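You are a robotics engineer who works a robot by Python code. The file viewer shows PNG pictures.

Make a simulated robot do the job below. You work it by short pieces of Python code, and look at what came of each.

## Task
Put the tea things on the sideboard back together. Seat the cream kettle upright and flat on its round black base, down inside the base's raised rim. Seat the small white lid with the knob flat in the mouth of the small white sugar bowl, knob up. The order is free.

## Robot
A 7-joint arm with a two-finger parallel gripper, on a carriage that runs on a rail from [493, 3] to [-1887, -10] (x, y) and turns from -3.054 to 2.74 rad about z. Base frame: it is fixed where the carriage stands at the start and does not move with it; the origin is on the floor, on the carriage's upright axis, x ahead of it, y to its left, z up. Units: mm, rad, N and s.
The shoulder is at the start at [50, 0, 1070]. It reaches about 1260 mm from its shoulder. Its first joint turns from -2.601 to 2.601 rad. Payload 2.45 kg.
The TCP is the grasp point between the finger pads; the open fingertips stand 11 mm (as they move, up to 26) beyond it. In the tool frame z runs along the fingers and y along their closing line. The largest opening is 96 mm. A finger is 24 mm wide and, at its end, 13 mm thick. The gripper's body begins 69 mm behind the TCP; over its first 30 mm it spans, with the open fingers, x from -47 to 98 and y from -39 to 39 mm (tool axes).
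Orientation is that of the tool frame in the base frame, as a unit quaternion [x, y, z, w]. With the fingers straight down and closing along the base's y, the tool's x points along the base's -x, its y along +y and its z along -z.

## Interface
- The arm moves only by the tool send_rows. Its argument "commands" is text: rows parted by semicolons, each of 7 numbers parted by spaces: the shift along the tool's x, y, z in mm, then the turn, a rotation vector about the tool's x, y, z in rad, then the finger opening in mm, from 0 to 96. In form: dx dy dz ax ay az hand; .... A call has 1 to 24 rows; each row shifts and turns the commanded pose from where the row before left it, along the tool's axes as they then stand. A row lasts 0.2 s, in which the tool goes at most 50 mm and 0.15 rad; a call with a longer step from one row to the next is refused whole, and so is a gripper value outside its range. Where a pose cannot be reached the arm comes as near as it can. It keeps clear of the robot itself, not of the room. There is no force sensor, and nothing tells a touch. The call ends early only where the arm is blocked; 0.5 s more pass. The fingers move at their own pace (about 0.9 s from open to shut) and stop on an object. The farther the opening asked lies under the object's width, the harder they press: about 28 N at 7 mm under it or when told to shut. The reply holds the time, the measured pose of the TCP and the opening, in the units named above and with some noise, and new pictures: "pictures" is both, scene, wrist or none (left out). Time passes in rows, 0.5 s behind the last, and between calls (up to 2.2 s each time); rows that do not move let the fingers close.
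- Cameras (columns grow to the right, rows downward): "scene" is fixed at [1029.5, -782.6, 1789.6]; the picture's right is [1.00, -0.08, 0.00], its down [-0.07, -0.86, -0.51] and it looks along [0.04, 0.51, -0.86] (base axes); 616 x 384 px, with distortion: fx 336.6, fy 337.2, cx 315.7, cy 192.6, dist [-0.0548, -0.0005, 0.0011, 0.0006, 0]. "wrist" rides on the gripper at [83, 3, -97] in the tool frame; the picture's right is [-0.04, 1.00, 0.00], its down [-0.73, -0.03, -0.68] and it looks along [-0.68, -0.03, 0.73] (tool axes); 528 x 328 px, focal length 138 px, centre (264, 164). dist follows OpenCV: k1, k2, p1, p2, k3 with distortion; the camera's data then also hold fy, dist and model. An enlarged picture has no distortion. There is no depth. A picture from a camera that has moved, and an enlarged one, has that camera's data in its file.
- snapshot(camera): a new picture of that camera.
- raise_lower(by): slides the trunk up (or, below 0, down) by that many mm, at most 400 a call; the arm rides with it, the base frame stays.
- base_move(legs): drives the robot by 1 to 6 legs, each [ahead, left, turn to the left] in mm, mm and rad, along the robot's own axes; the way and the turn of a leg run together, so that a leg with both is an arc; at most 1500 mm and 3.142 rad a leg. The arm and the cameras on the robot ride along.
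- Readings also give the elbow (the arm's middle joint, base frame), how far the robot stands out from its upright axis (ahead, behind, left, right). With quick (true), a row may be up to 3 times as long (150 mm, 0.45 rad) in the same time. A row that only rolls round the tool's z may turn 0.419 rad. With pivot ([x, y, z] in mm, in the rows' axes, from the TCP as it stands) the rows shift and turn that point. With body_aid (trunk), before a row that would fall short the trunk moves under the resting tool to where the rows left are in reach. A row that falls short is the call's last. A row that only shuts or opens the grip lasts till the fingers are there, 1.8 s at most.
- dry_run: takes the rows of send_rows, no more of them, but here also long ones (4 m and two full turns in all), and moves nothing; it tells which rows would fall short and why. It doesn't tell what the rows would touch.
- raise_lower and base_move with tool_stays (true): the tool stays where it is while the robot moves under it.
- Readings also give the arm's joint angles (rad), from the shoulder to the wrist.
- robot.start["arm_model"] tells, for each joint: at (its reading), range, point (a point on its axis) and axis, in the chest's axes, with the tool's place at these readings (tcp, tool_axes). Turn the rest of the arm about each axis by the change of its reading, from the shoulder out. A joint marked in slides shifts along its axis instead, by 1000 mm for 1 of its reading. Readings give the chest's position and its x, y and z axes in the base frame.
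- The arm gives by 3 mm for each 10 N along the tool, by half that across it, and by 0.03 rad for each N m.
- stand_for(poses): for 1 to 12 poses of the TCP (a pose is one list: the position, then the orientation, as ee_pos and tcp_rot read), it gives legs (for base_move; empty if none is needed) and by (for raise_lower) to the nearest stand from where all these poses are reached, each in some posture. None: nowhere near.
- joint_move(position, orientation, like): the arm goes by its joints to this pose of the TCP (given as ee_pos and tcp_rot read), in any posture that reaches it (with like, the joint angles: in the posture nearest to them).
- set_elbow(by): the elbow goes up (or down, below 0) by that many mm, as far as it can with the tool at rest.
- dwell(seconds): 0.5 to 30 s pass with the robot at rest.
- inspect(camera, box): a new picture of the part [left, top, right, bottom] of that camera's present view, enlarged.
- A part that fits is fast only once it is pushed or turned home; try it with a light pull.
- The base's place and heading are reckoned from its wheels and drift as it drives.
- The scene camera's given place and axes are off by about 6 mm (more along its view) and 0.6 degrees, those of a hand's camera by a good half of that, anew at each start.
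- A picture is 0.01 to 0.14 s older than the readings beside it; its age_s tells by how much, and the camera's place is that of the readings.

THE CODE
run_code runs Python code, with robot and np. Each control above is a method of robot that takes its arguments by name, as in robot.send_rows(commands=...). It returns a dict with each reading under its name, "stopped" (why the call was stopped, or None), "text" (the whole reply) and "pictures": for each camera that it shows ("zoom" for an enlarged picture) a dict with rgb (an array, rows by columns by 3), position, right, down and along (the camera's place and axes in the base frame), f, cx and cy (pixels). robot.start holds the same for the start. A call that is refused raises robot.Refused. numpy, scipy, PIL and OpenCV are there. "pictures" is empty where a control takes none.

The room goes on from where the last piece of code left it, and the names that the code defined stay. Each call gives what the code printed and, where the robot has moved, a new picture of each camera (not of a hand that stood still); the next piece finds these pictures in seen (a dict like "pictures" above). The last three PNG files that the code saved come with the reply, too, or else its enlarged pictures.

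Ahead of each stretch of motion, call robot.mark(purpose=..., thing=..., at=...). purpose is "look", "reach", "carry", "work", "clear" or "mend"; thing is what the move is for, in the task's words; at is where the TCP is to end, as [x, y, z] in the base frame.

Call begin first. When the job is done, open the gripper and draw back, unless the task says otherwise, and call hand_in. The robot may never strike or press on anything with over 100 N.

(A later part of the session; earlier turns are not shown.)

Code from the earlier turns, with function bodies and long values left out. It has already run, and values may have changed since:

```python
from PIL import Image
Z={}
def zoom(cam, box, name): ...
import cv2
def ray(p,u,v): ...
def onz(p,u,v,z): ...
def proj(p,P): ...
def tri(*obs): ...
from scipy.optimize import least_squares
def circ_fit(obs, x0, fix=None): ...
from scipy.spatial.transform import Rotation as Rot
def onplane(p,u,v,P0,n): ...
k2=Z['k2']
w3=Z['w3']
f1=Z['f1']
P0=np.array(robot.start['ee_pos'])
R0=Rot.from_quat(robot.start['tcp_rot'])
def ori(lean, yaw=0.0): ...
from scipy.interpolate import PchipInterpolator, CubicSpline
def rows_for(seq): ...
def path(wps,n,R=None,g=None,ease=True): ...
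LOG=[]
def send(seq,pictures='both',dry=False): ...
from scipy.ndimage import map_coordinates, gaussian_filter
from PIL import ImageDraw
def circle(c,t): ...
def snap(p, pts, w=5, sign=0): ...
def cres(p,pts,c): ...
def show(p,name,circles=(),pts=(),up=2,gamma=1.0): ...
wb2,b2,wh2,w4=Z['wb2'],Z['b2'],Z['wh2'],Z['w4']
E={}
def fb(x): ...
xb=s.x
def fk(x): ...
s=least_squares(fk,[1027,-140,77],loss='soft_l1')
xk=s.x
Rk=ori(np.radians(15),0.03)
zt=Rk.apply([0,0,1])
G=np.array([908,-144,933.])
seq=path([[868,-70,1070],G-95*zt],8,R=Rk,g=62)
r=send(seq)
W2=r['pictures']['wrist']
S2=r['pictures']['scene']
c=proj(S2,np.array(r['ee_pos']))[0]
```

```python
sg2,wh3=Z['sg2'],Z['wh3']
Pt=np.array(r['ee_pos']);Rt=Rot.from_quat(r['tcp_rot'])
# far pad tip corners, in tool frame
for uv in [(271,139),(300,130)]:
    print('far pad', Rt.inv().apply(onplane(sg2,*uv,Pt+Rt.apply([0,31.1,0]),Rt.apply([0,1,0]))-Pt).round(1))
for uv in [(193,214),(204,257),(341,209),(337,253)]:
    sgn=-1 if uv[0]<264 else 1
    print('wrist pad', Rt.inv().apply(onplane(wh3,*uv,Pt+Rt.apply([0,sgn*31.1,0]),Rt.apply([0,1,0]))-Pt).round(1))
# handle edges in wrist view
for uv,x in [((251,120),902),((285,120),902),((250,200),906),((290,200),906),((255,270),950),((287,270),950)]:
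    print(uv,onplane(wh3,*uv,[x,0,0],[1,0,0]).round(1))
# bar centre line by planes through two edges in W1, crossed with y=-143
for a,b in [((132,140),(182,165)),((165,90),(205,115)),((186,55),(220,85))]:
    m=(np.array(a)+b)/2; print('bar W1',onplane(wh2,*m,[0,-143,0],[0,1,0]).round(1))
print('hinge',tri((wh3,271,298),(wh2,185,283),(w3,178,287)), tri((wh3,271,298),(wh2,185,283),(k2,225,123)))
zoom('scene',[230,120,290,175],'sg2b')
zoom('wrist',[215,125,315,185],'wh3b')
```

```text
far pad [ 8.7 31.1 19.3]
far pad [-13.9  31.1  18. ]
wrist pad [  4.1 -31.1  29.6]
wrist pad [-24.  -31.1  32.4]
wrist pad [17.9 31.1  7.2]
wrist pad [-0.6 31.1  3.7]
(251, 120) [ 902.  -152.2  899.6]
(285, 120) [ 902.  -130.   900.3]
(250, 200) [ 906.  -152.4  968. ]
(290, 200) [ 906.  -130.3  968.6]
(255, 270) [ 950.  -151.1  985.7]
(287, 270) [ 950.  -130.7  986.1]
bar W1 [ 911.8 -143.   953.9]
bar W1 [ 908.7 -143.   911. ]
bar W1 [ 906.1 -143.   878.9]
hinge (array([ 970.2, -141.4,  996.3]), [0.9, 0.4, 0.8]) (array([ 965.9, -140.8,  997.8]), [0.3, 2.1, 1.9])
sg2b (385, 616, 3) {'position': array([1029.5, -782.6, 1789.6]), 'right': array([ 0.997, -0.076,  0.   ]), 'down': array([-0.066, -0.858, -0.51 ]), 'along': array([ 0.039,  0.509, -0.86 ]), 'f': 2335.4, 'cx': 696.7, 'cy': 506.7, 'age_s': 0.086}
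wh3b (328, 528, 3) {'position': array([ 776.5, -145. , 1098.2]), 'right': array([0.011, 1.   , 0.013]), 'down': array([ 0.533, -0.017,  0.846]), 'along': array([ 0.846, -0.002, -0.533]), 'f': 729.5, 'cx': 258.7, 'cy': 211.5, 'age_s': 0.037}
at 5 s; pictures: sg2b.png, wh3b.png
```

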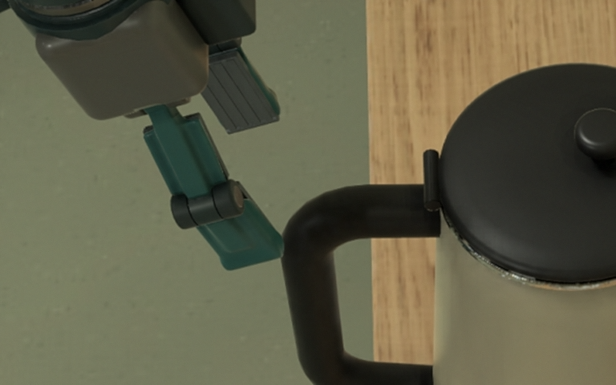

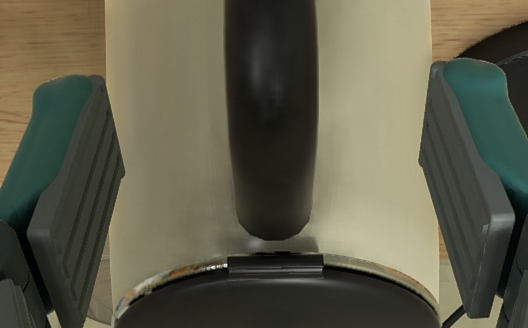

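```python
wh3b=Z['wh3b']
zoom('wrist',[230,20,300,64],'kn')
zoom('wrist',[440,50,510,94],'cn')
zoom('wrist',[80,125,215,210],'far2')
```

```text
kn (328, 528, 3) {'position': array([ 776.5, -145. , 1098.2]), 'right': array([0.011, 1.   , 0.013]), 'down': array([ 0.533, -0.017,  0.846]), 'along': array([ 0.846, -0.002, -0.533]), 'f': 1030.0, 'cx': 256.5, 'cy': 1073.5, 'age_s': 0.037}
cn (328, 528, 3) {'position': array([ 776.5, -145. , 1098.2]), 'right': array([0.011, 1.   , 0.013]), 'down': array([ 0.533, -0.017,  0.846]), 'along': array([ 0.846, -0.002, -0.533]), 'f': 1030.0, 'cx': -1308.9, 'cy': 849.8, 'age_s': 0.037}
far2 (328, 528, 3) {'position': array([ 776.5, -145. , 1098.2]), 'right': array([0.011, 1.   , 0.013]), 'down': array([ 0.533, -0.017,  0.846]), 'along': array([ 0.846, -0.002, -0.533]), 'f': 533.2, 'cx': 713.6, 'cy': 150.5, 'age_s': 0.037}
at 5 s; pictures: kn.png, cn.png, far2.png
```

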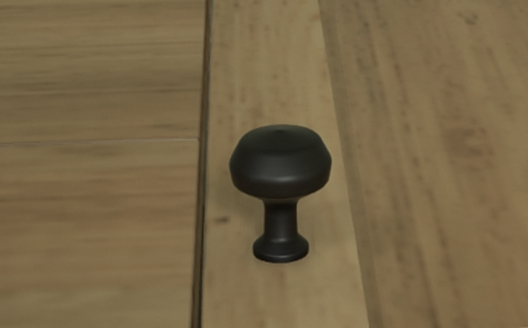

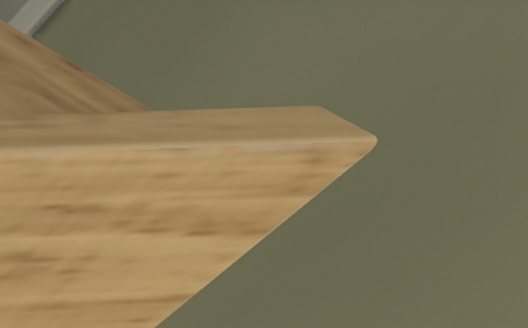

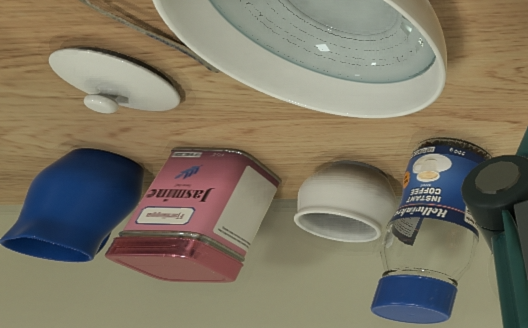

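```python
def corr(p,Rtool,x):
    # apply a mount correction x (3 shifts mm, 3 turns rad; tool axes)
    q=dict(p);dR=Rot.from_rotvec(Rtool.apply(x[3:6]))
    q['position']=p['position']+Rtool.apply(x[:3])
    for k in('right','down','along'):q[k]=dR.apply(p[k])
    return q
P1=np.array(LOG[0]['ee_pos']);R1=Rot.from_quat(LOG[0]['tcp_rot'])
P2=np.array(LOG[1]['ee_pos']);R2=Rot.from_quat(LOG[1]['tcp_rot'])
wb=Z['wb']
obs=[(f1,P0,R0,0,47.9,[(1,1,0,192,48),(-1,1,0,171,127),(1,1,1,266,190)]),
     (wb,P1,R1,0,47.9,[(1,1,0,501,108),(-1,1,0,477,191),(1,-1,0,50,127),(-1,-1,0,78,206)]),
     (wh3b,P2,R2,1,31.1,[(1,1,0,432,66),(-1,1,0,419,160),(1,1,1,491,220),(1,-1,0,105,79),(-1,-1,0,124,173),(1,-1,1,50,237)])]
def fc(x):
    out=[]
    for p,P,R,i,h,L in obs:
        q=corr(p,R,x)
        for sx,sy,b,u,v in L:
            X=P+R.apply([sx*x[8],sy*(h+x[10]),x[6+i]-b*x[9]])
            out+=list((proj(q,X)[0]-[u,v])/1.5)
    return np.r_[out,x[:3]/2.5,x[3:6]/0.004,(x[6]-10)/1.5,(x[8]-11.5)/1,x[10]/.5]
s=least_squares(fc,[0,0,0,0,0,0,10,20,11.5,42,0],x_scale=[1,1,1,.002,.002,.002,1,1,1,1,1]);print(s.x.round(4).tolist(),s.fun.round(1));WC=s.x[:6]
a=corr(wh3,R2,WC);b=corr(wh2,R1,WC);c=corr(w3,R0,WC)
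for uv,x in [((268,120),905),((270,200),909),((271,270),955)]:
    print(uv,onplane(a,*uv,[x,0,0],[1,0,0]).round(1))
print('hinge',tri((a,271,298),(b,185,283),(c,178,287)))
for aa,bb in [((132,140),(182,165)),((165,90),(205,115)),((186,55),(220,85))]:
    m=(np.array(aa)+bb)/2; print('bar W1',onplane(b,*m,[0,-144,0],[0,1,0]).round(1))
sg2b=Z['sg2b']
for uv in [(228,132),(279,119)]:
    print('far pad', R2.inv().apply(onplane(sg2b,*uv,P2+R2.apply([0,31.1,0]),R2.apply([0,1,0]))-P2).round(1))
```

```text
[6.4291, -2.6478, -3.2167, -0.0008, 0.0028, 0.0063, 11.1581, 23.6006, 12.2304, 44.9332, 1.7668] [ 3.2 -0.   3.6 -0.6  3.2 -0.3 -3.1  0.2 -1.5  0.6 -0.3 -2.  -0.7 -1.1
 -0.  -0.4  0.2  1.4 -4.7  1.4 -2.4  0.  -0.9  0.1  3.9  0.   2.6 -1.1
 -1.3 -0.2  0.7  1.6  0.8  0.7  3.5]
(268, 120) [ 905.  -143.9  884.3]
(270, 200) [ 909.  -144.4  958.9]
(271, 270) [ 955.  -144.3  978.8]
hinge (array([ 960.3, -144.8,  998.5]), [0.8, 0.3, 0.7])
bar W1 [ 901.2 -144.   958. ]
bar W1 [ 898.  -144.   915.6]
bar W1 [ 895.5 -144.   883.8]
far pad [ 9.2 31.1 17.7]
far pad [-14.4  31.1  18. ]
at 5 s; pictures: none, as the robot has not moved
```

```python
G=np.array([899.5,-143.5,934.])
robot.mark(purpose='reach',thing='cream kettle',at=G.tolist())
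seq=path([G],6,g=56)
seq+= [(G,Rk,56.)]
r=send(seq,pictures=None) if False else None
seq+= [(G,Rk,0.)]
r=send(seq)
W3=r['pictures']['wrist'];S3=r['pictures']['scene'];P3=np.array(r['ee_pos']);R3=Rot.from_quat(r['tcp_rot'])
zoom('scene',[230,115,340,200],'sg3')
zoom('wrist',[164,50,364,190],'wh4')
```

```text
stopped None t 7.3 pos [896.4, -143.5, 936.0] err [-3.1  0.   2. ] rot err [ 0.001  0.001 -0.004] open 23.2 joints [0.182, 1.663, 0.175, 0.175, 0.056, -1.407, -0.211]
sg3 (385, 616, 3) {'position': array([1029.5, -782.6, 1789.6]), 'right': array([ 0.997, -0.076,  0.   ]), 'down': array([-0.066, -0.858, -0.51 ]), 'along': array([ 0.039,  0.509, -0.86 ]), 'f': 1515.0, 'cx': 447.5, 'cy': 351.5, 'age_s': 0.091}
wh4 (328, 528, 3) {'position': array([ 792.1, -142.4, 1007.3]), 'right': array([0.013, 1.   , 0.01 ]), 'down': array([ 0.534, -0.015,  0.845]), 'along': array([ 0.845, -0.005, -0.534]), 'f': 323.7, 'cx': 264.0, 'cy': 267.1, 'age_s': 0.043}
at 7 s; pictures: scene, wrist, sg3.png, wh4.png
```

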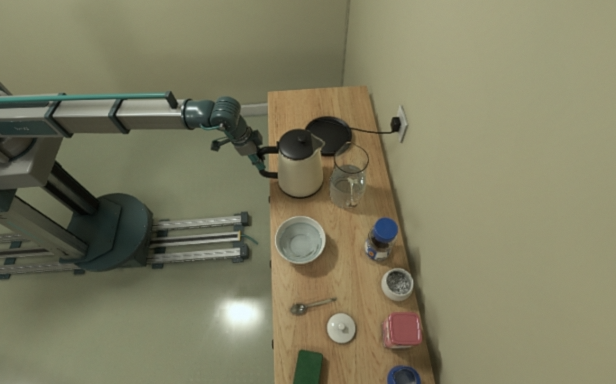

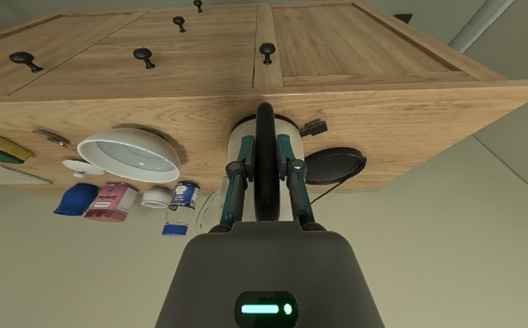

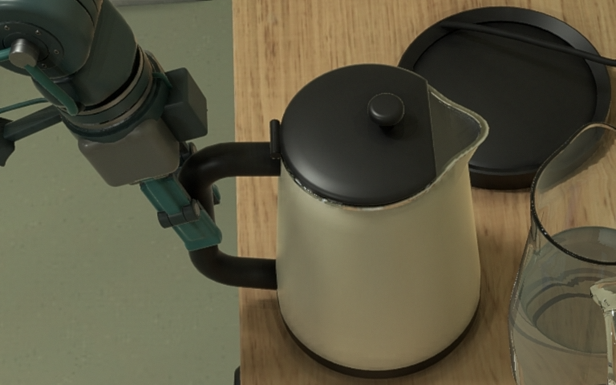

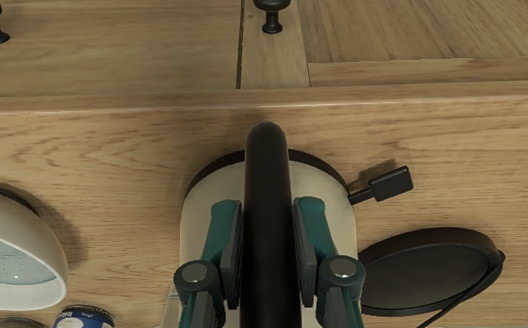

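```python
robot.mark(purpose='carry',thing='cream kettle',at=[1011,38,950])
seq=path([G+[0,2,20],G+[0,8,40]],6,g=0)
r=send(seq)
W4=r['pictures']['wrist'];S4=r['pictures']['scene'];P4=np.array(r['ee_pos']);R4=Rot.from_quat(r['tcp_rot'])
zoom('scene',[230,115,340,200],'sg4')
zoom('wrist',[164,50,364,190],'wh5')
```

```text
stopped None t 8.9 pos [900.3, -136.2, 972.0] err [ 0.8 -0.7 -2. ] rot err [-0.003  0.001 -0.006] open 23.2 joints [0.171, 1.709, 0.176, 0.176, 0.049, -1.454, -0.195]
sg4 (385, 616, 3) {'position': array([1029.5, -782.6, 1789.6]), 'right': array([ 0.997, -0.076,  0.   ]), 'down': array([-0.066, -0.858, -0.51 ]), 'along': array([ 0.039,  0.509, -0.86 ]), 'f': 1515.0, 'cx': 447.5, 'cy': 351.5, 'age_s': 0.095}
wh5 (328, 528, 3) {'position': array([ 793.8, -134.8, 1044.7]), 'right': array([0.014, 1.   , 0.01 ]), 'down': array([ 0.535, -0.016,  0.845]), 'along': array([ 0.845, -0.007, -0.535]), 'f': 323.7, 'cx': 264.0, 'cy': 267.1, 'age_s': 0.046}
at 9 s; pictures: scene, wrist, sg4.png, wh5.png
```

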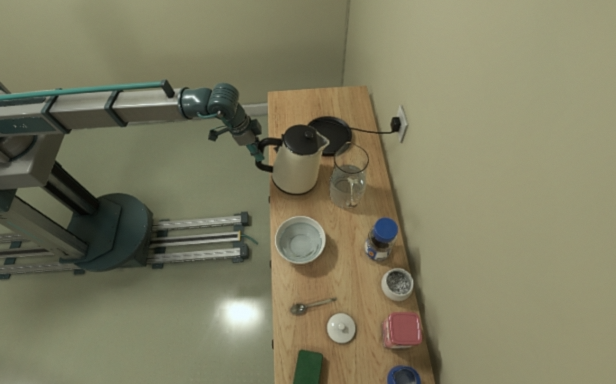

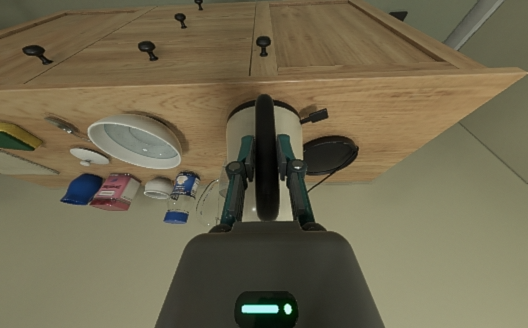

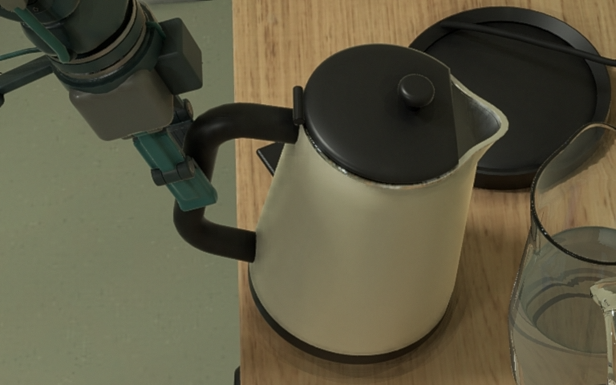

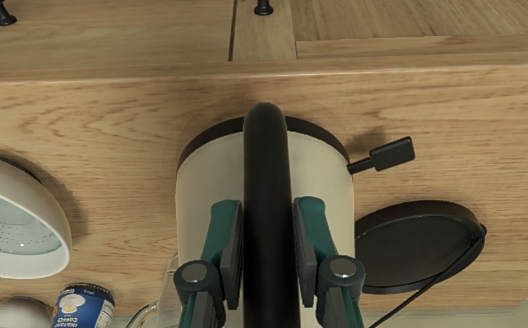

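```python
print(LOG[-2]['text']);print(LOG[-1]['text'])
sg3,sg4,wh4,wh5=Z['sg3'],Z['sg4'],Z['wh4'],Z['wh5']
def onY(p,u,v,y): return onplane(p,u,v,[0,y,0],[0,1,0])
for nm,a,b in [('knob',(386,106),(416,89)),('hinge',(275,139),(298,105)),('bot attach',(277,273),(254,246)),('spout',(489,125),(508,122))]:
    print(nm,onY(sg3,*a,-141).round(1),onY(sg4,*b,-135).round(1))
def rect(p,plane,ext,res=1.0):
    a=np.arange(ext[0],ext[1],res);b=np.arange(ext[2],ext[3],res);A,B=np.meshgrid(a,b,indexing='ij')
    X=np.stack([A,B,0*A+plane],-1).reshape(-1,3);uv=(proj(p,X)-.5).reshape(A.shape+(2,)).astype('float32')
    return cv2.remap(p['rgb'],uv[...,0],uv[...,1],cv2.INTER_CUBIC)
ims=[rect(corr(p,R,WC),797,[900,1350,-700,330]) for p,R in((W2,R2),(W3,R3),(W4,R4))]
Image.fromarray(np.vstack(ims)).save('rect.png')
```

```text
time_s: 7.3
ee_pos: [896.4, -143.5, 936.0]
tcp_rot: [-0.013, 0.991, 0.002, 0.13]
opening: 23.2
joint angles: [0.182, 1.663, 0.175, 0.175, 0.056, -1.407, -0.211]
elbow: [740.0, -130.5, 1135.8]
joints allow a turn about the tool's z of: [3.142, -2.793]
trunk travel left (down, up): [-575.0, 135.0]
robot x, y, heading: [1.4, -1.4, 0.004]
stands out: [922.0, 2097.0, 282.0, 218.0]
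chest position: [-0.1, -0.4, 1070.5]
chest axes: [[1.0, -0.0001, 0.0], [0.0001, 1.0, 0.0001], [0.0, -0.0001, 1.0]]
time_s: 8.9
ee_pos: [900.3, -136.2, 972.0]
tcp_rot: [-0.012, 0.991, 0.0, 0.13]
opening: 23.2
joint angles: [0.171, 1.709, 0.176, 0.176, 0.049, -1.454, -0.195]
elbow: [746.3, -119.7, 1167.8]
joints allow a turn about the tool's z of: [3.142, -2.793]
trunk travel left (down, up): [-575.0, 135.0]
robot x, y, heading: [1.4, -1.4, 0.004]
stands out: [924.0, 2097.0, 282.0, 218.0]
chest position: [-0.2, -0.7, 1069.7]
chest axes: [[1.0, 0.0, -0.0009], [0.0, 1.0, 0.0001], [0.0009, -0.0001, 1.0]]
knob [1038.5 -141.  1023.3] [1058.6 -135.  1031.3]
hinge [ 963.8 -141.   996.4] [ 981.4 -135.  1022.4]
bot attach [ 949.8 -141.   837.7] [ 935.7 -135.   866.3]
spout [1106.4 -141.   997.6] [1119.9 -135.   992.2]
at 9 s; pictures: rect.png
```

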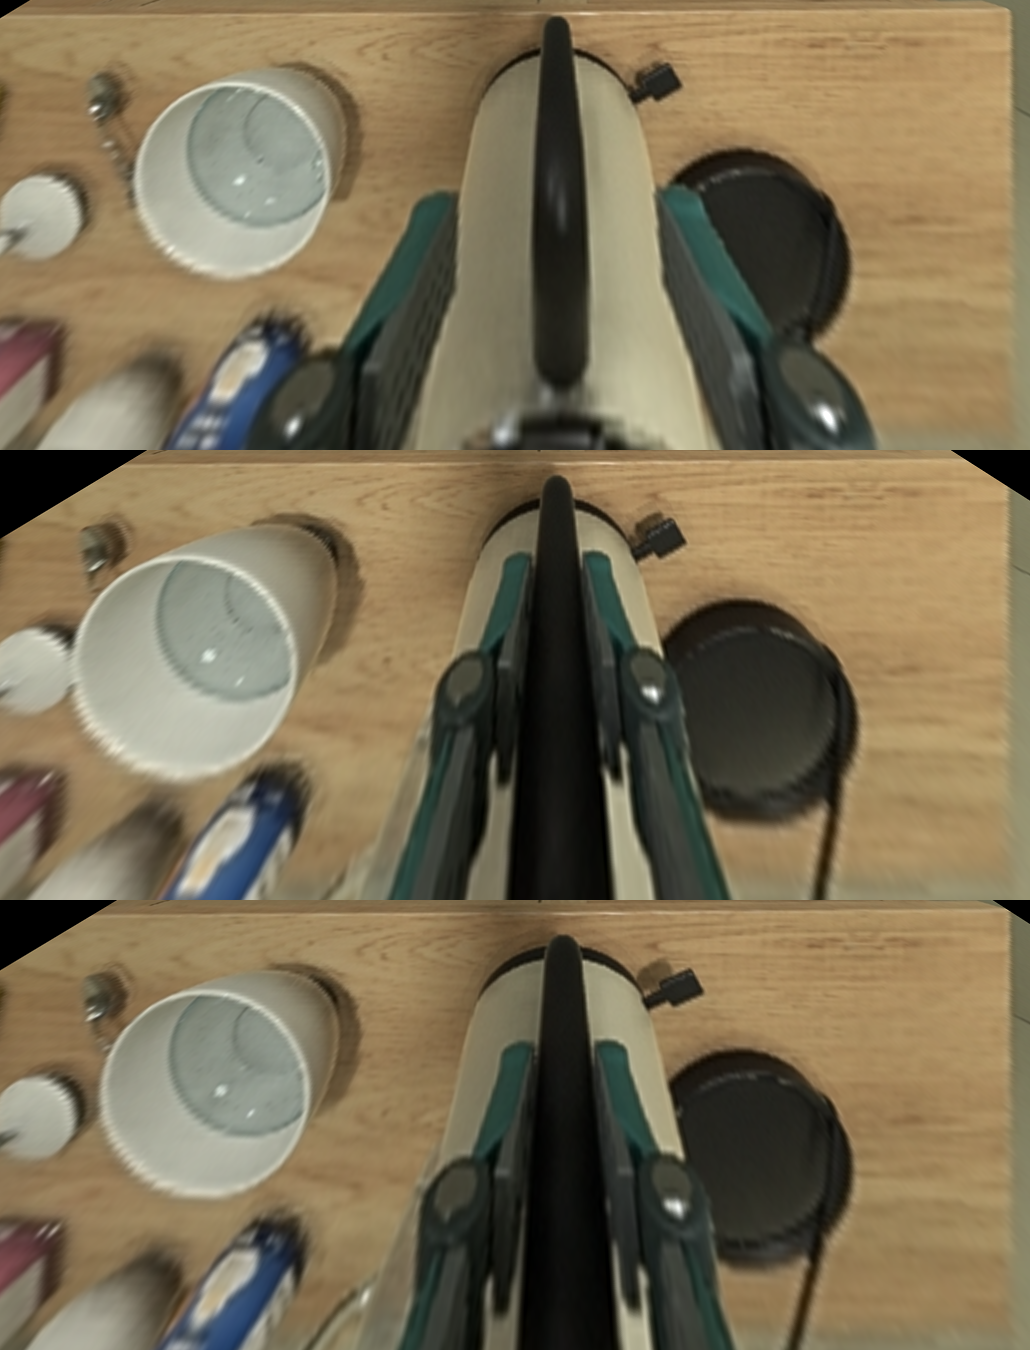

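```python
p=zoom('wrist',[222,125,312,181],'c1');show(p,'c1',gamma=0.55)
p=zoom('wrist',[222,175,312,231],'c2');show(p,'c2',gamma=0.55)
p=zoom('scene',[235,125,295,175],'c3');show(p,'c3',gamma=0.6)
```

```text
c1 (328, 528, 3) {'position': array([ 793.8, -134.8, 1044.7]), 'right': array([0.014, 1.   , 0.01 ]), 'down': array([ 0.535, -0.016,  0.845]), 'along': array([ 0.845, -0.007, -0.535]), 'f': 809.3, 'cx': 246.4, 'cy': 228.4, 'age_s': 0.046}
c2 (328, 528, 3) {'position': array([ 793.8, -134.8, 1044.7]), 'right': array([0.014, 1.   , 0.01 ]), 'down': array([ 0.535, -0.016,  0.845]), 'along': array([ 0.845, -0.007, -0.535]), 'f': 809.3, 'cx': 246.4, 'cy': -64.4, 'age_s': 0.046}
c3 (385, 616, 3) {'position': array([1029.5, -782.6, 1789.6]), 'right': array([ 0.997, -0.076,  0.   ]), 'down': array([-0.066, -0.858, -0.51 ]), 'along': array([ 0.039,  0.509, -0.86 ]), 'f': 2570.3, 'cx': 697.1, 'cy': 519.0, 'age_s': 0.095}
at 9 s; pictures: c1.png, c2.png, c3.png
```

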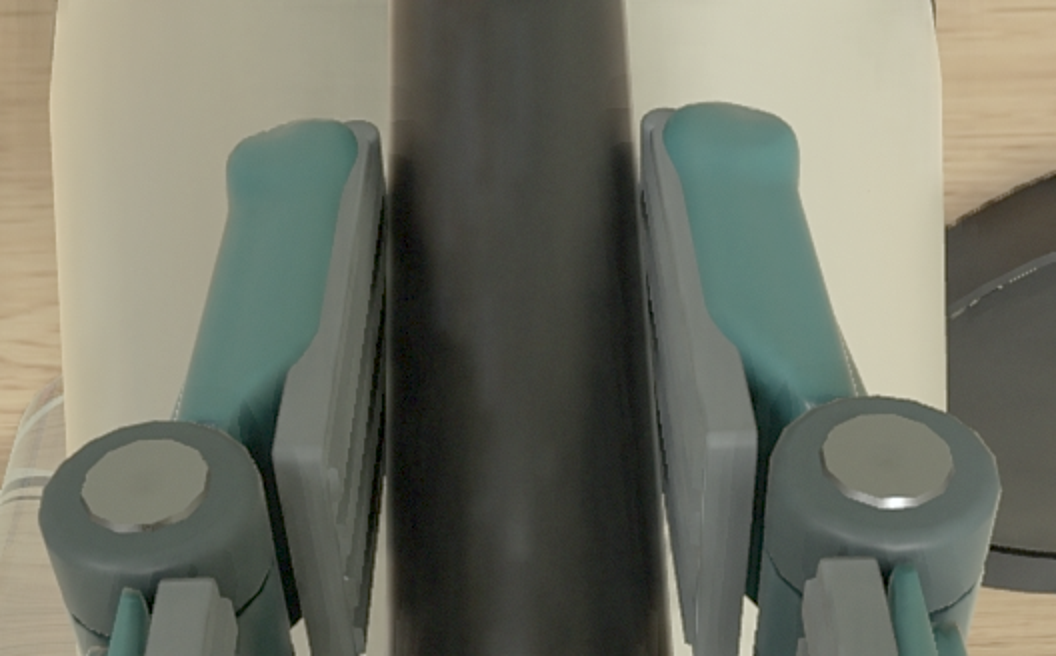

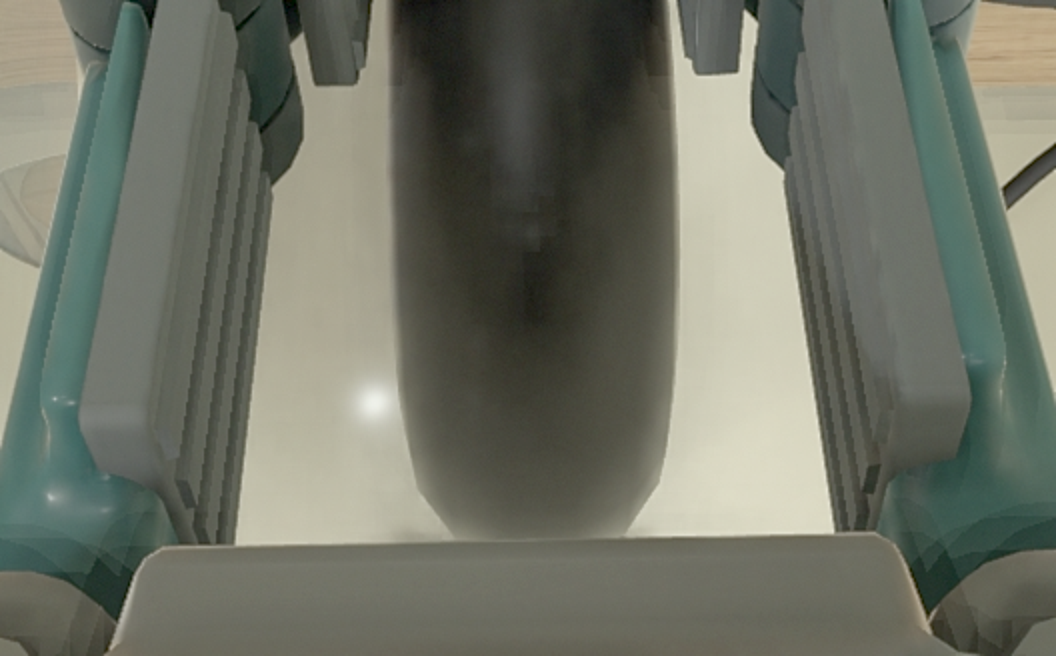

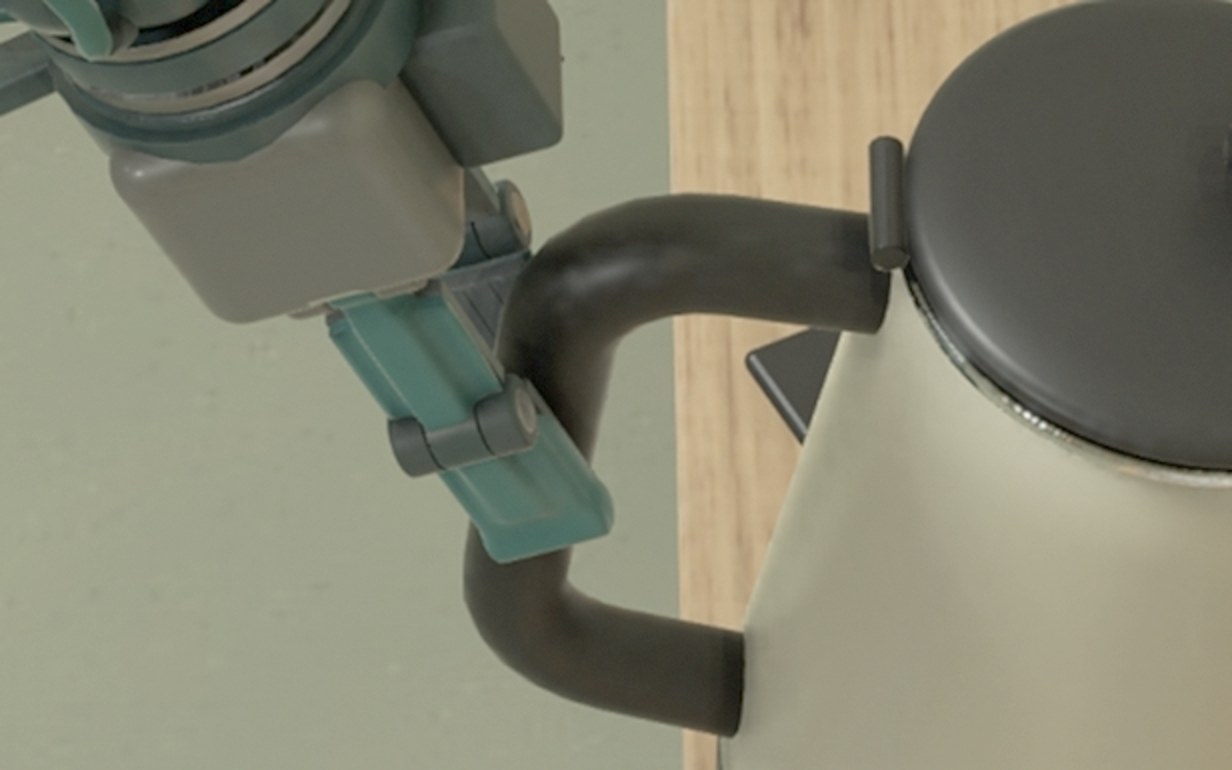

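```python
G2=np.array([882,-136,934.])
robot.mark(purpose='mend',thing='cream kettle',at=G2.tolist())
seq=path([[890,-135.8,955],G2],7,g=0)
seq+=[(G2,Rk,0.),(G2,Rk,42.)]
r=send(seq)
W5=r['pictures']['wrist'];S5=r['pictures']['scene'];P5=np.array(r['ee_pos']);R5=Rot.from_quat(r['tcp_rot'])
zoom('scene',[230,115,340,200],'sg5')
zoom('wrist',[164,50,364,230],'wh6')
p=zoom('scene',[235,130,295,180],'c4');show(p,'c4',gamma=0.7)
```

```text
stopped None t 11.2 pos [881.9, -137.8, 934.3] err [-0.1 -1.8  0.3] rot err [ 0.005 -0.003 -0.003] open 41.7 joints [0.178, 1.663, 0.166, 0.166, 0.058, -1.403, -0.206]
sg5 (385, 616, 3) {'position': array([1029.5, -782.6, 1789.6]), 'right': array([ 0.997, -0.076,  0.   ]), 'down': array([-0.066, -0.858, -0.51 ]), 'along': array([ 0.039,  0.509, -0.86 ]), 'f': 1515.0, 'cx': 447.5, 'cy': 351.5, 'age_s': 0.067}
wh6 (328, 528, 3) {'position': array([ 775.9, -135.4, 1006. ]), 'right': array([0.01 , 1.   , 0.015]), 'down': array([ 0.529, -0.018,  0.848]), 'along': array([ 0.848, -0.001, -0.529]), 'f': 251.8, 'cx': 264.0, 'cy': 207.7, 'age_s': 0.018}
c4 (385, 616, 3) {'position': array([1029.5, -782.6, 1789.6]), 'right': array([ 0.997, -0.076,  0.   ]), 'down': array([-0.066, -0.858, -0.51 ]), 'along': array([ 0.039,  0.509, -0.86 ]), 'f': 2574.9, 'cx': 697.7, 'cy': 481.2, 'age_s': 0.067}
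at 11 s; pictures: scene, wrist, sg5.png, wh6.png, c4.png
```

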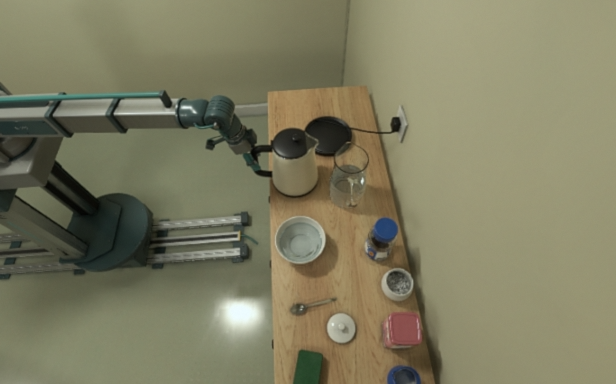

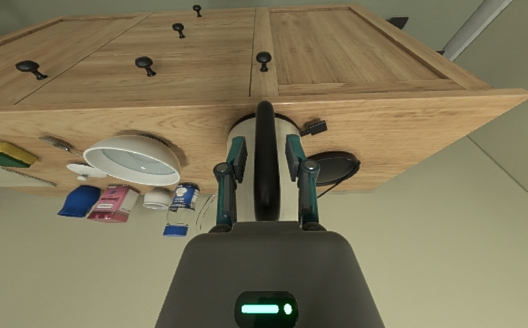

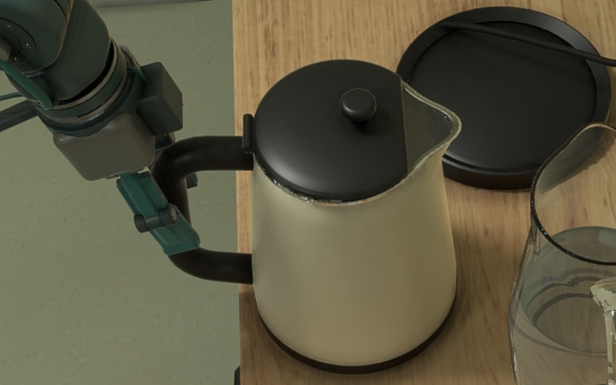

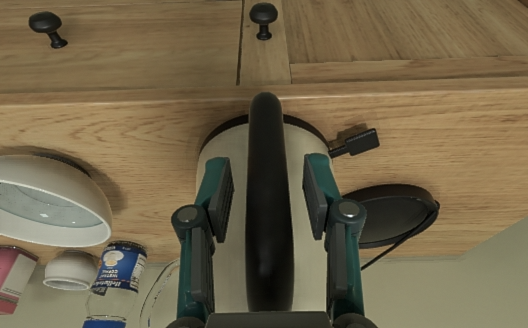

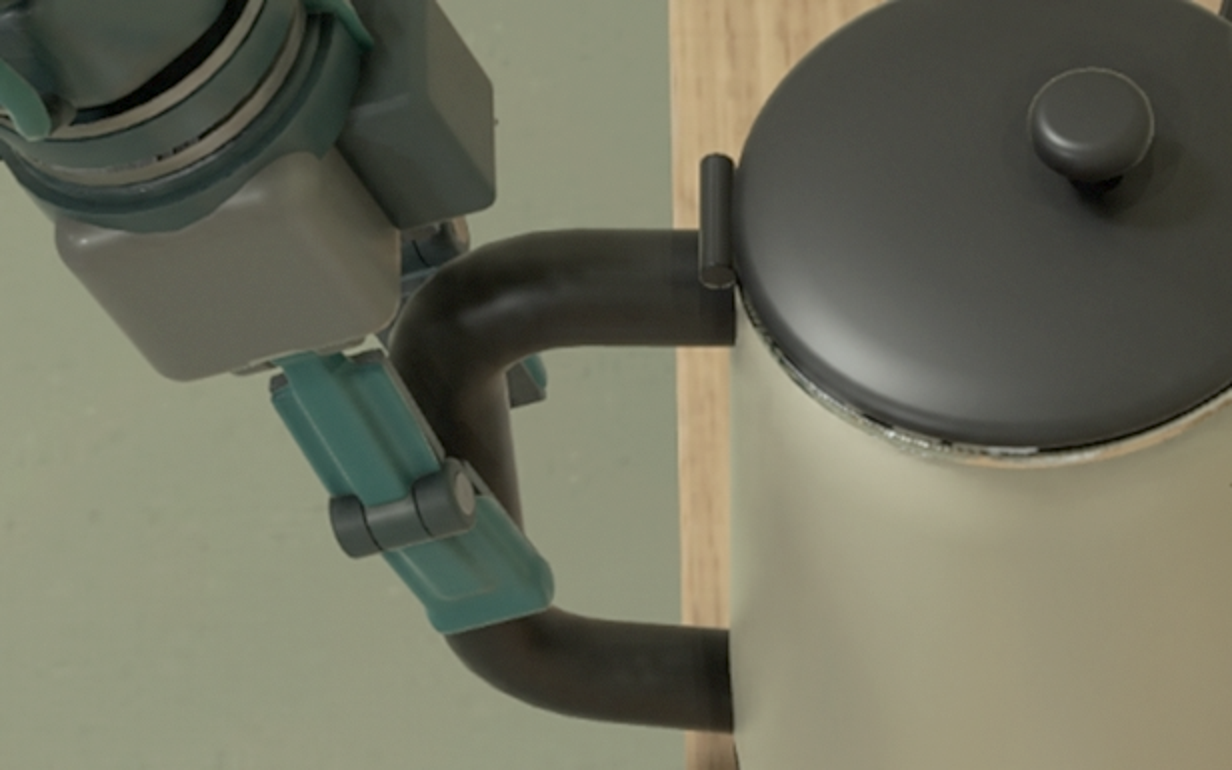

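```python
c4,sg5,wh6=Z['c4'],Z['sg5'],Z['wh6']
a=corr(wh6,R5,WC)
for uv,x in [((266,130),880),((269,220),884),((270,300),925)]:
    print('handle',uv,onplane(a,*uv,[x,0,0],[1,0,0]).round(1))
print('far pad tip', R5.inv().apply(onplane(c4,273,200,P5+R5.apply([0,20.85,0]),R5.apply([0,1,0]))-P5).round(1))
for uv,y in [((222,316),-33),((275,302),-33),((232,245),-37),((172,264),-37)]:
    print('near finger',R5.inv().apply(onplane(c4,*uv,P5+R5.apply([0,y,0]),R5.apply([0,1,0]))-P5).round(1))
for yk in (-136,-138):
  for nm,uv in [('topbar attach',(367,144)),('topbar mid',(300,144)),('wall',(366,200)),('wall',(365,240)),('wall',(365,280)),('botbar attach',(366,340)),('hinge',(358,110)),('bar',(228,210))]:
    print(yk,nm,onY(c4,*uv,yk).round(1))
E['kt5']=snap(sg5,[(256,105),(275,76),(320,60),(365,63),(395,75)],w=4).tolist()+snap(sg5,[(258,160),(285,191),(330,203),(375,198),(402,183)],w=2).tolist()
E['kb5']=snap(sg5,[(263,322),(290,355),(350,373),(405,362),(440,335),(455,300)],w=4)
s=least_squares(lambda x:np.r_[cres(sg5,E['kt5'],[x[0],x[1],x[2],x[3]]),cres(sg5,E['kb5'],[x[0],x[1],799,x[4]])],[1008,-135,993,60,78],loss='soft_l1');print(s.x,s.fun.round(1));x5=s.x
show(sg5,'o1',[x5[:4],[x5[0],x5[1],799,x5[4]]],list(E['kt5'])+list(E['kb5']),gamma=0.7)
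```

```text
handle (266, 130) [ 880.  -136.5  878.4]
handle (269, 220) [ 884.  -136.4  942.8]
handle (270, 300) [ 925.  -136.6  974.3]
far pad tip [-15.1  20.8  20.7]
near finger [  7.8 -33.   19. ]
near finger [-15.9 -33.   18.4]
near finger [-18.2 -37.  -29.6]
near finger [  8.4 -37.  -27.2]
-136 topbar attach [ 947.  -136.   976.7]
-136 topbar mid [ 920.8 -136.   979.3]
-136 wall [ 942.6 -136.   940.3]
-136 wall [ 939.2 -136.   912.9]
-136 wall [ 936.  -136.   884.2]
-136 botbar attach [ 931.4 -136.   838.5]
-136 hinge [ 945.9 -136.   998.1]
-136 bar [ 886.1 -136.   939.2]
-138 topbar attach [ 947.3 -138.   979.2]
-138 topbar mid [ 921.1 -138.   981.8]
-138 wall [ 942.9 -138.   942.9]
-138 wall [ 939.4 -138.   915.6]
-138 wall [ 936.3 -138.   887. ]
-138 botbar attach [ 931.7 -138.   841.5]
-138 hinge [ 946.2 -138.  1000.6]
-138 bar [ 886.5 -138.   941.9]
[1007.838 -136.087  996.646   60.716   75.532] [-1.3 -0.   1.2  0.9  0.1  0.2  0.2  0.1 -0.1 -0.4 -1.8 -0.1  0.8  2.1
 -0.3 -0.7  0.6  0.4 -0.1 -0.1 -0.2 -1.   0.  -2.4 -3.1  0.8  0.2  0.1
 -0.1 -0.4 -0.2 -0.2 -0.1  0.2  0.4  0.7  1.5 -1.1  0.7]
at 11 s; pictures: o1.png
```

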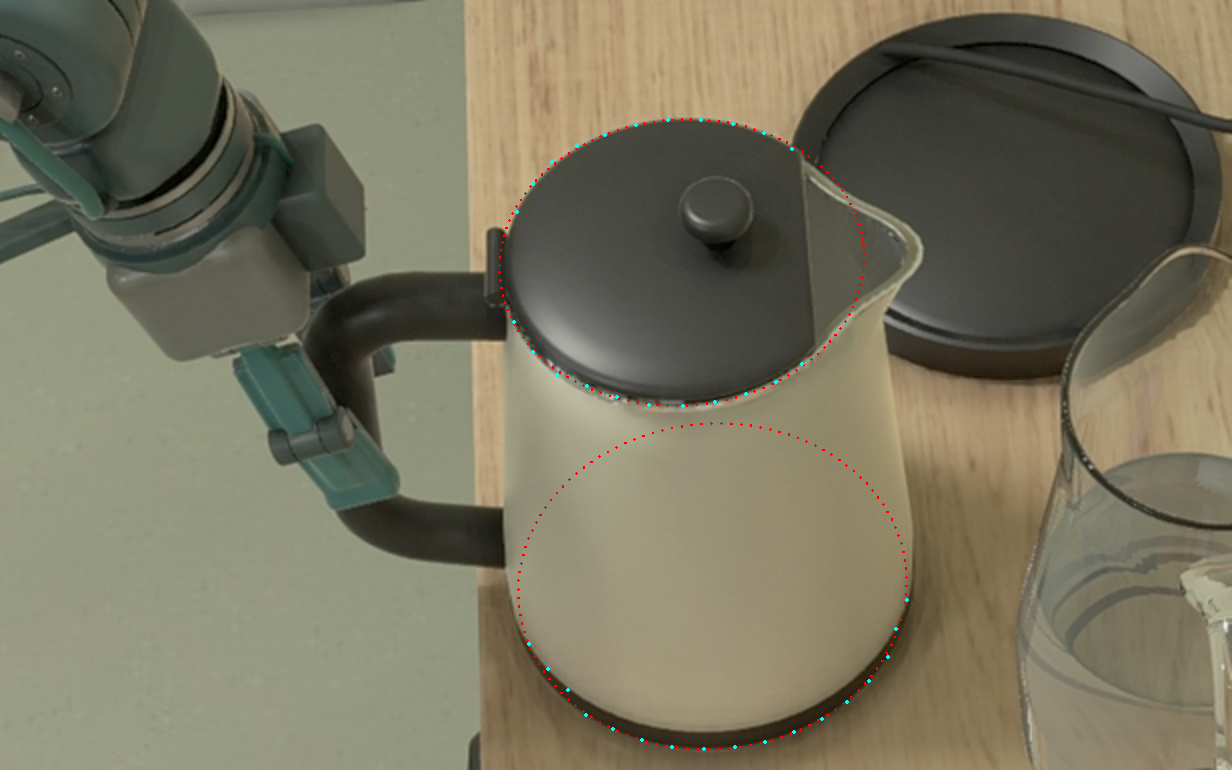

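```python
G3=np.array([924.5,-135.5,960.])
robot.mark(purpose='mend',thing='cream kettle',at=G3.tolist())
seq=path([[902,-135.7,951],G3],5,g=38)
r=send(seq)
W6=r['pictures']['wrist'];S6=r['pictures']['scene'];P6=np.array(r['ee_pos']);R6=Rot.from_quat(r['tcp_rot'])
p=zoom('wrist',[204,100,324,190],'c5');show(p,'c5',gamma=0.7)
p=zoom('scene',[240,125,300,175],'c6');show(p,'c6',gamma=0.7)
```

```text
stopped None t 12.7 pos [923.8, -135.9, 958.2] err [-0.7 -0.4 -1.8] rot err [ 0.005 -0.003 -0.005] open 37.5 joints [0.168, 1.688, 0.187, 0.187, 0.054, -1.428, -0.194]
c5 (328, 528, 3) {'position': array([ 819.1, -135.4, 1031.1]), 'right': array([0.012, 1.   , 0.013]), 'down': array([ 0.53 , -0.018,  0.848]), 'along': array([ 0.848, -0.004, -0.53 ]), 'f': 503.6, 'cx': 264.0, 'cy': 233.2, 'age_s': 0.038}
c6 (385, 616, 3) {'position': array([1029.5, -782.6, 1789.6]), 'right': array([ 0.997, -0.076,  0.   ]), 'down': array([-0.066, -0.858, -0.51 ]), 'along': array([ 0.039,  0.509, -0.86 ]), 'f': 2574.9, 'cx': 659.3, 'cy': 519.2, 'age_s': 0.053}
at 13 s; pictures: scene, wrist, c5.png, c6.png
```

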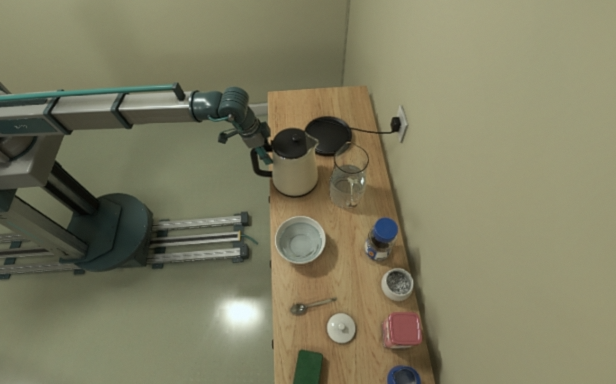

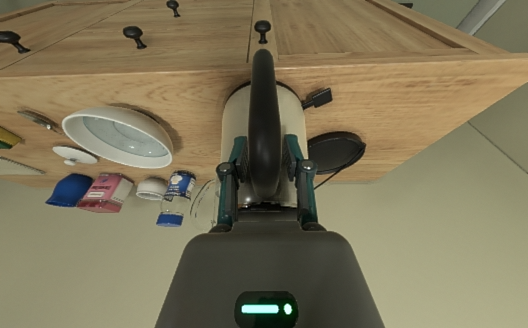

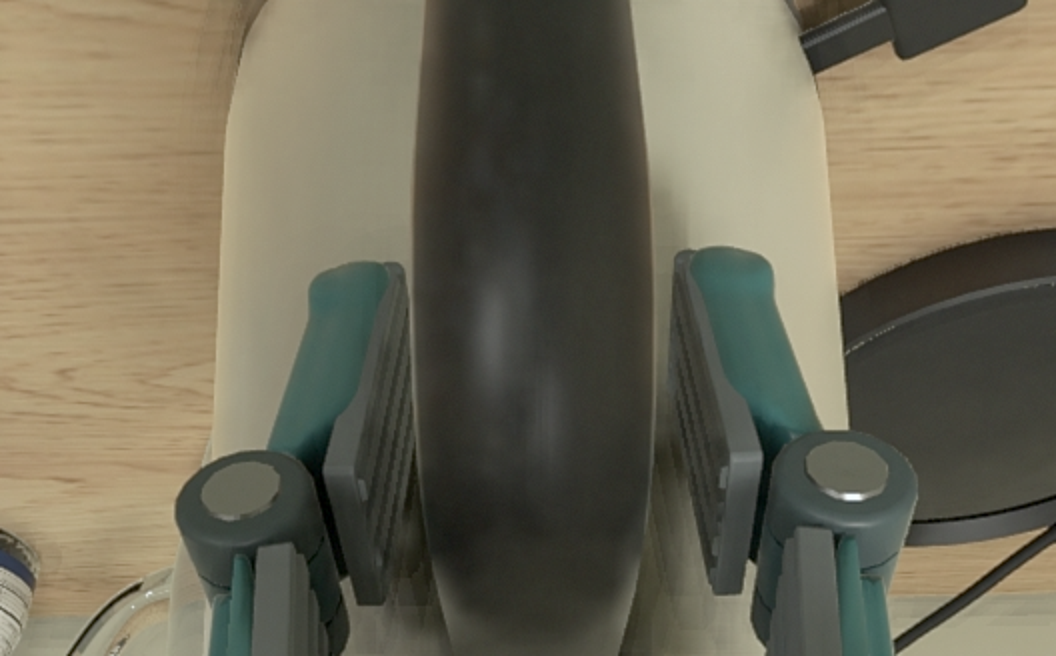

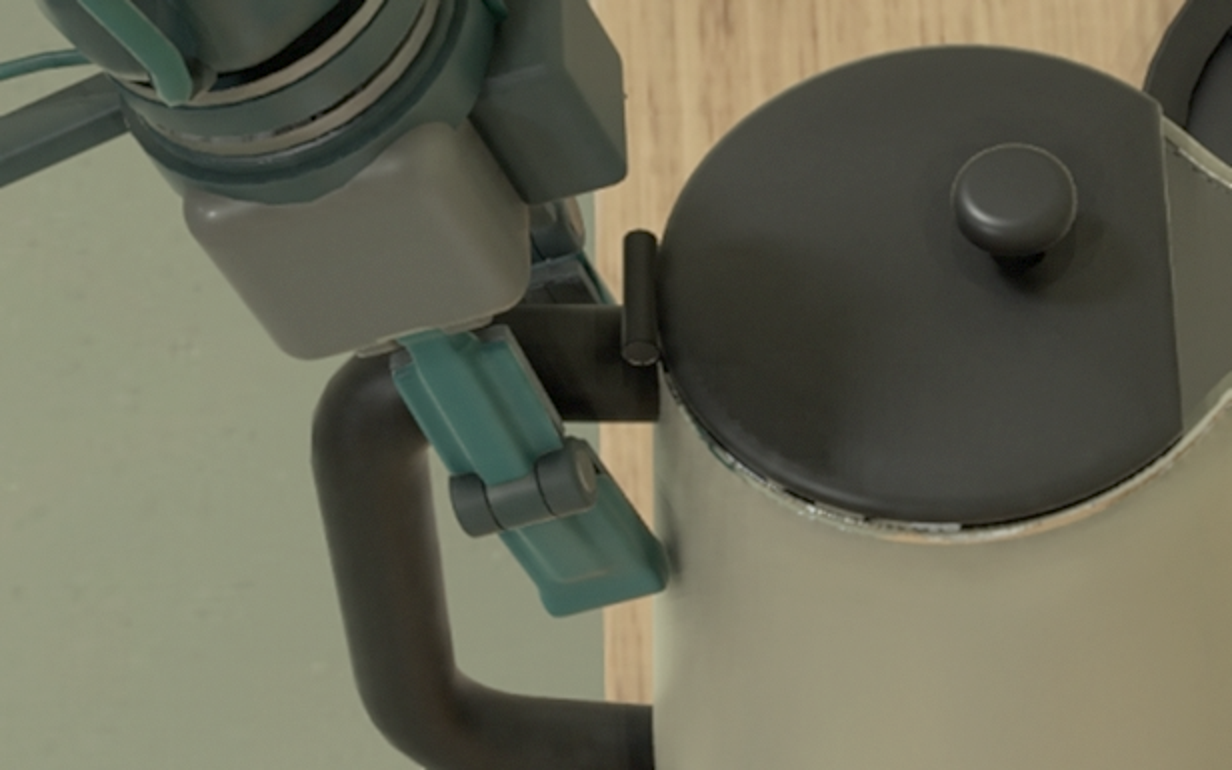

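```python
r=send([(G3,Rk,0.)])
W7=r['pictures']['wrist'];S7=r['pictures']['scene'];P7=np.array(r['ee_pos']);R7=Rot.from_quat(r['tcp_rot'])
zoom('scene',[230,115,340,200],'sg7')
zoom('wrist',[164,30,364,210],'wh7')
if 12<r['opening']<28:
    robot.mark(purpose='carry',thing='cream kettle',at=[1052,41,976])
    seq=path([G3+[0,1,20],G3+[0,6,42]],6,g=0)
    r=send(seq)
    W8=r['pictures']['wrist'];S8=r['pictures']['scene'];P8=np.array(r['ee_pos']);R8=Rot.from_quat(r['tcp_rot'])
    zoom('scene',[230,115,340,200],'sg8')
    zoom('wrist',[164,30,364,210],'wh8')
```

```text
stopped None t 13.4 pos [922.9, -136.4, 958.0] err [-1.6 -0.9 -2. ] rot err [ 0.003 -0.003 -0.005] open 23.5 joints [0.168, 1.688, 0.187, 0.187, 0.052, -1.428, -0.194]
sg7 (385, 616, 3) {'position': array([1029.5, -782.6, 1789.6]), 'right': array([ 0.997, -0.076,  0.   ]), 'down': array([-0.066, -0.858, -0.51 ]), 'along': array([ 0.039,  0.509, -0.86 ]), 'f': 1515.0, 'cx': 447.5, 'cy': 351.5, 'age_s': 0.072}
wh7 (328, 528, 3) {'position': array([ 819.7, -135.5, 1028.2]), 'right': array([0.013, 1.   , 0.013]), 'down': array([ 0.531, -0.018,  0.847]), 'along': array([ 0.847, -0.004, -0.532]), 'f': 251.8, 'cx': 264.0, 'cy': 244.2, 'age_s': 0.023}
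stopped None t 15.5 pos [924.6, -130.0, 999.7] err [ 0.1 -0.5 -2.3] rot err [0.002 0.005 0.001] open 23.5 joints [0.161, 1.74, 0.19, 0.19, 0.051, -1.487, -0.187]
sg8 (385, 616, 3) {'position': array([1029.5, -782.6, 1789.6]), 'right': array([ 0.997, -0.076,  0.   ]), 'down': array([-0.066, -0.858, -0.51 ]), 'along': array([ 0.039,  0.509, -0.86 ]), 'f': 1515.0, 'cx': 447.5, 'cy': 351.5, 'age_s': 0.11}
wh8 (328, 528, 3) {'position': array([ 819.8, -130.5, 1072.9]), 'right': array([0.009, 1.   , 0.015]), 'down': array([ 0.537, -0.018,  0.844]), 'along': array([ 0.844,  0.   , -0.537]), 'f': 251.8, 'cx': 264.0, 'cy': 244.2, 'age_s': 0.028}
at 16 s; pictures: scene, wrist, wh7.png, sg8.png, wh8.png
```

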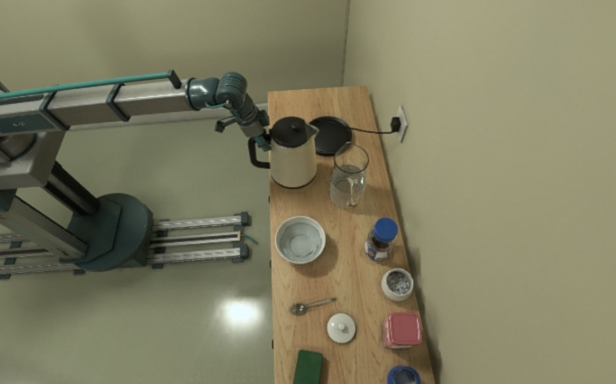

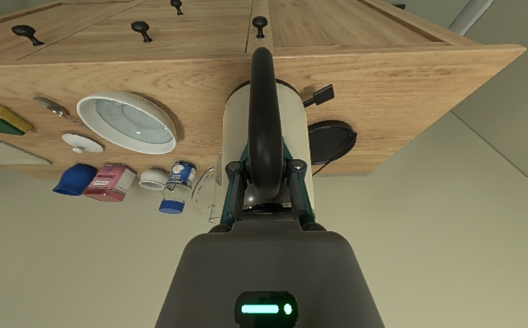

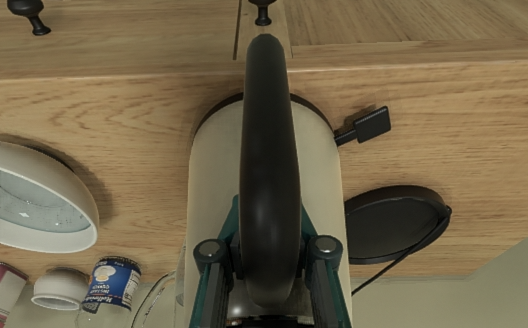

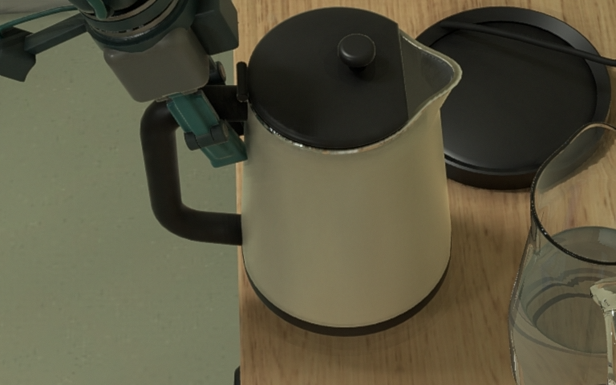

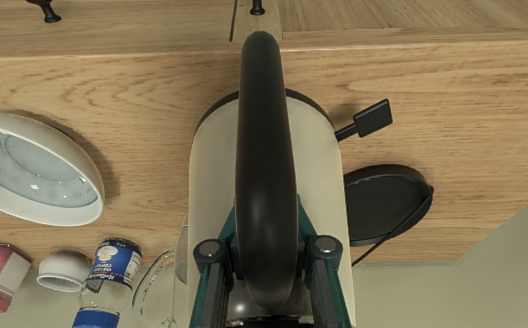

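```python
sg7,sg8,wh7,wh8=Z['sg7'],Z['sg8'],Z['wh7'],Z['wh8']
def cres3(p,pts,C3):
    out=[];C=proj(p,C3);ctr=C.mean(0)
    for q in pts:
        i=np.argmin(np.hypot(*(C[:-1]-q).T));T=C[i+1]-C[i-1 if i else -2];n=np.array([-T[1],T[0]]);n/=np.linalg.norm(n)
        if n@(C[i]-ctr)<0:n=-n
        out.append((q-C[i])@n)
    return np.array(out)
TT=np.linspace(0,2*np.pi,721)
def snap_model(p,C3,w=4,sign=0):
    C=proj(p,C3)-0.5;return snap(p,C[::max(1,len(C)//8)],w=w,sign=sign)
def arc(c,a0,a1,n=33): return circle(c,np.radians(np.linspace(a0,a1,n)))
def kcirc(x,h,rad,t=TT):
    return np.array(x[:3])+Rot.from_rotvec([x[3],x[4],0]).apply(circle([0,0,h,rad],t))
RT,HT,RB,HB=60.7,199.6,75.6,2.0
def fit_kettle(p,x0,zprior,yprior=None,name=None,bot=(195,340),iters=(6,3)):
    x=np.array(x0,float)
    for w in iters:
        T=np.vstack([snap_model(p,kcirc(x,HT,RT,np.radians(np.linspace(a,b,33))),w=w) for a,b in((65,160),(205,305))])
        B=snap_model(p,kcirc(x,HB,RB,np.radians(np.linspace(*bot,33))),w=w)
        s=least_squares(lambda x:np.r_[cres3(p,T,kcirc(x,HT,RT)),cres3(p,B,kcirc(x,HB,RB)),(x[2]-zprior)*3],x,loss='soft_l1',x_scale=[1,1,1,.005,.005]);x=s.x
    if name: show(p,name,[],list(T)+list(B)+list(proj(p,kcirc(x,HT,RT)[::12]))+list(proj(p,kcirc(x,HB,RB)[::12])),gamma=.7)
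    print('kettle',x.round(3),'rms',np.sqrt(np.mean(s.fun**2)).round(2));return x
x7=fit_kettle(sg7,[1008,-136,797,0,0],797)
x8=fit_kettle(sg8,[1005,-128,836,0,0.025],836.5,name='o1')
for nm,a,b in [('knob',(358,103),(356,49)),('bot attach',(252,268),(242,229)),('spout',(461,124),(462,72))]:
    print(nm,onY(sg7,*a,-135).round(1),onY(sg8,*b,-127).round(1))
print('tcp move',P8-P7)
show(sg7,'o2',gamma=.7)
```

```text
kettle [1007.495 -135.683  796.945   -0.001    0.001] rms 1.05
kettle [1003.75  -126.646  836.512   -0.009    0.026] rms 1.01
knob [1020.5 -135.  1020.9] [1021.7 -127.  1063.6]
bot attach [ 931.  -135.   837.7] [ 928.2 -127.   877.5]
spout [1088.2 -135.   993.1] [1089.2 -127.  1036. ]
tcp move [ 1.7  6.4 41.7]
at 16 s; pictures: o1.png, o2.png
```

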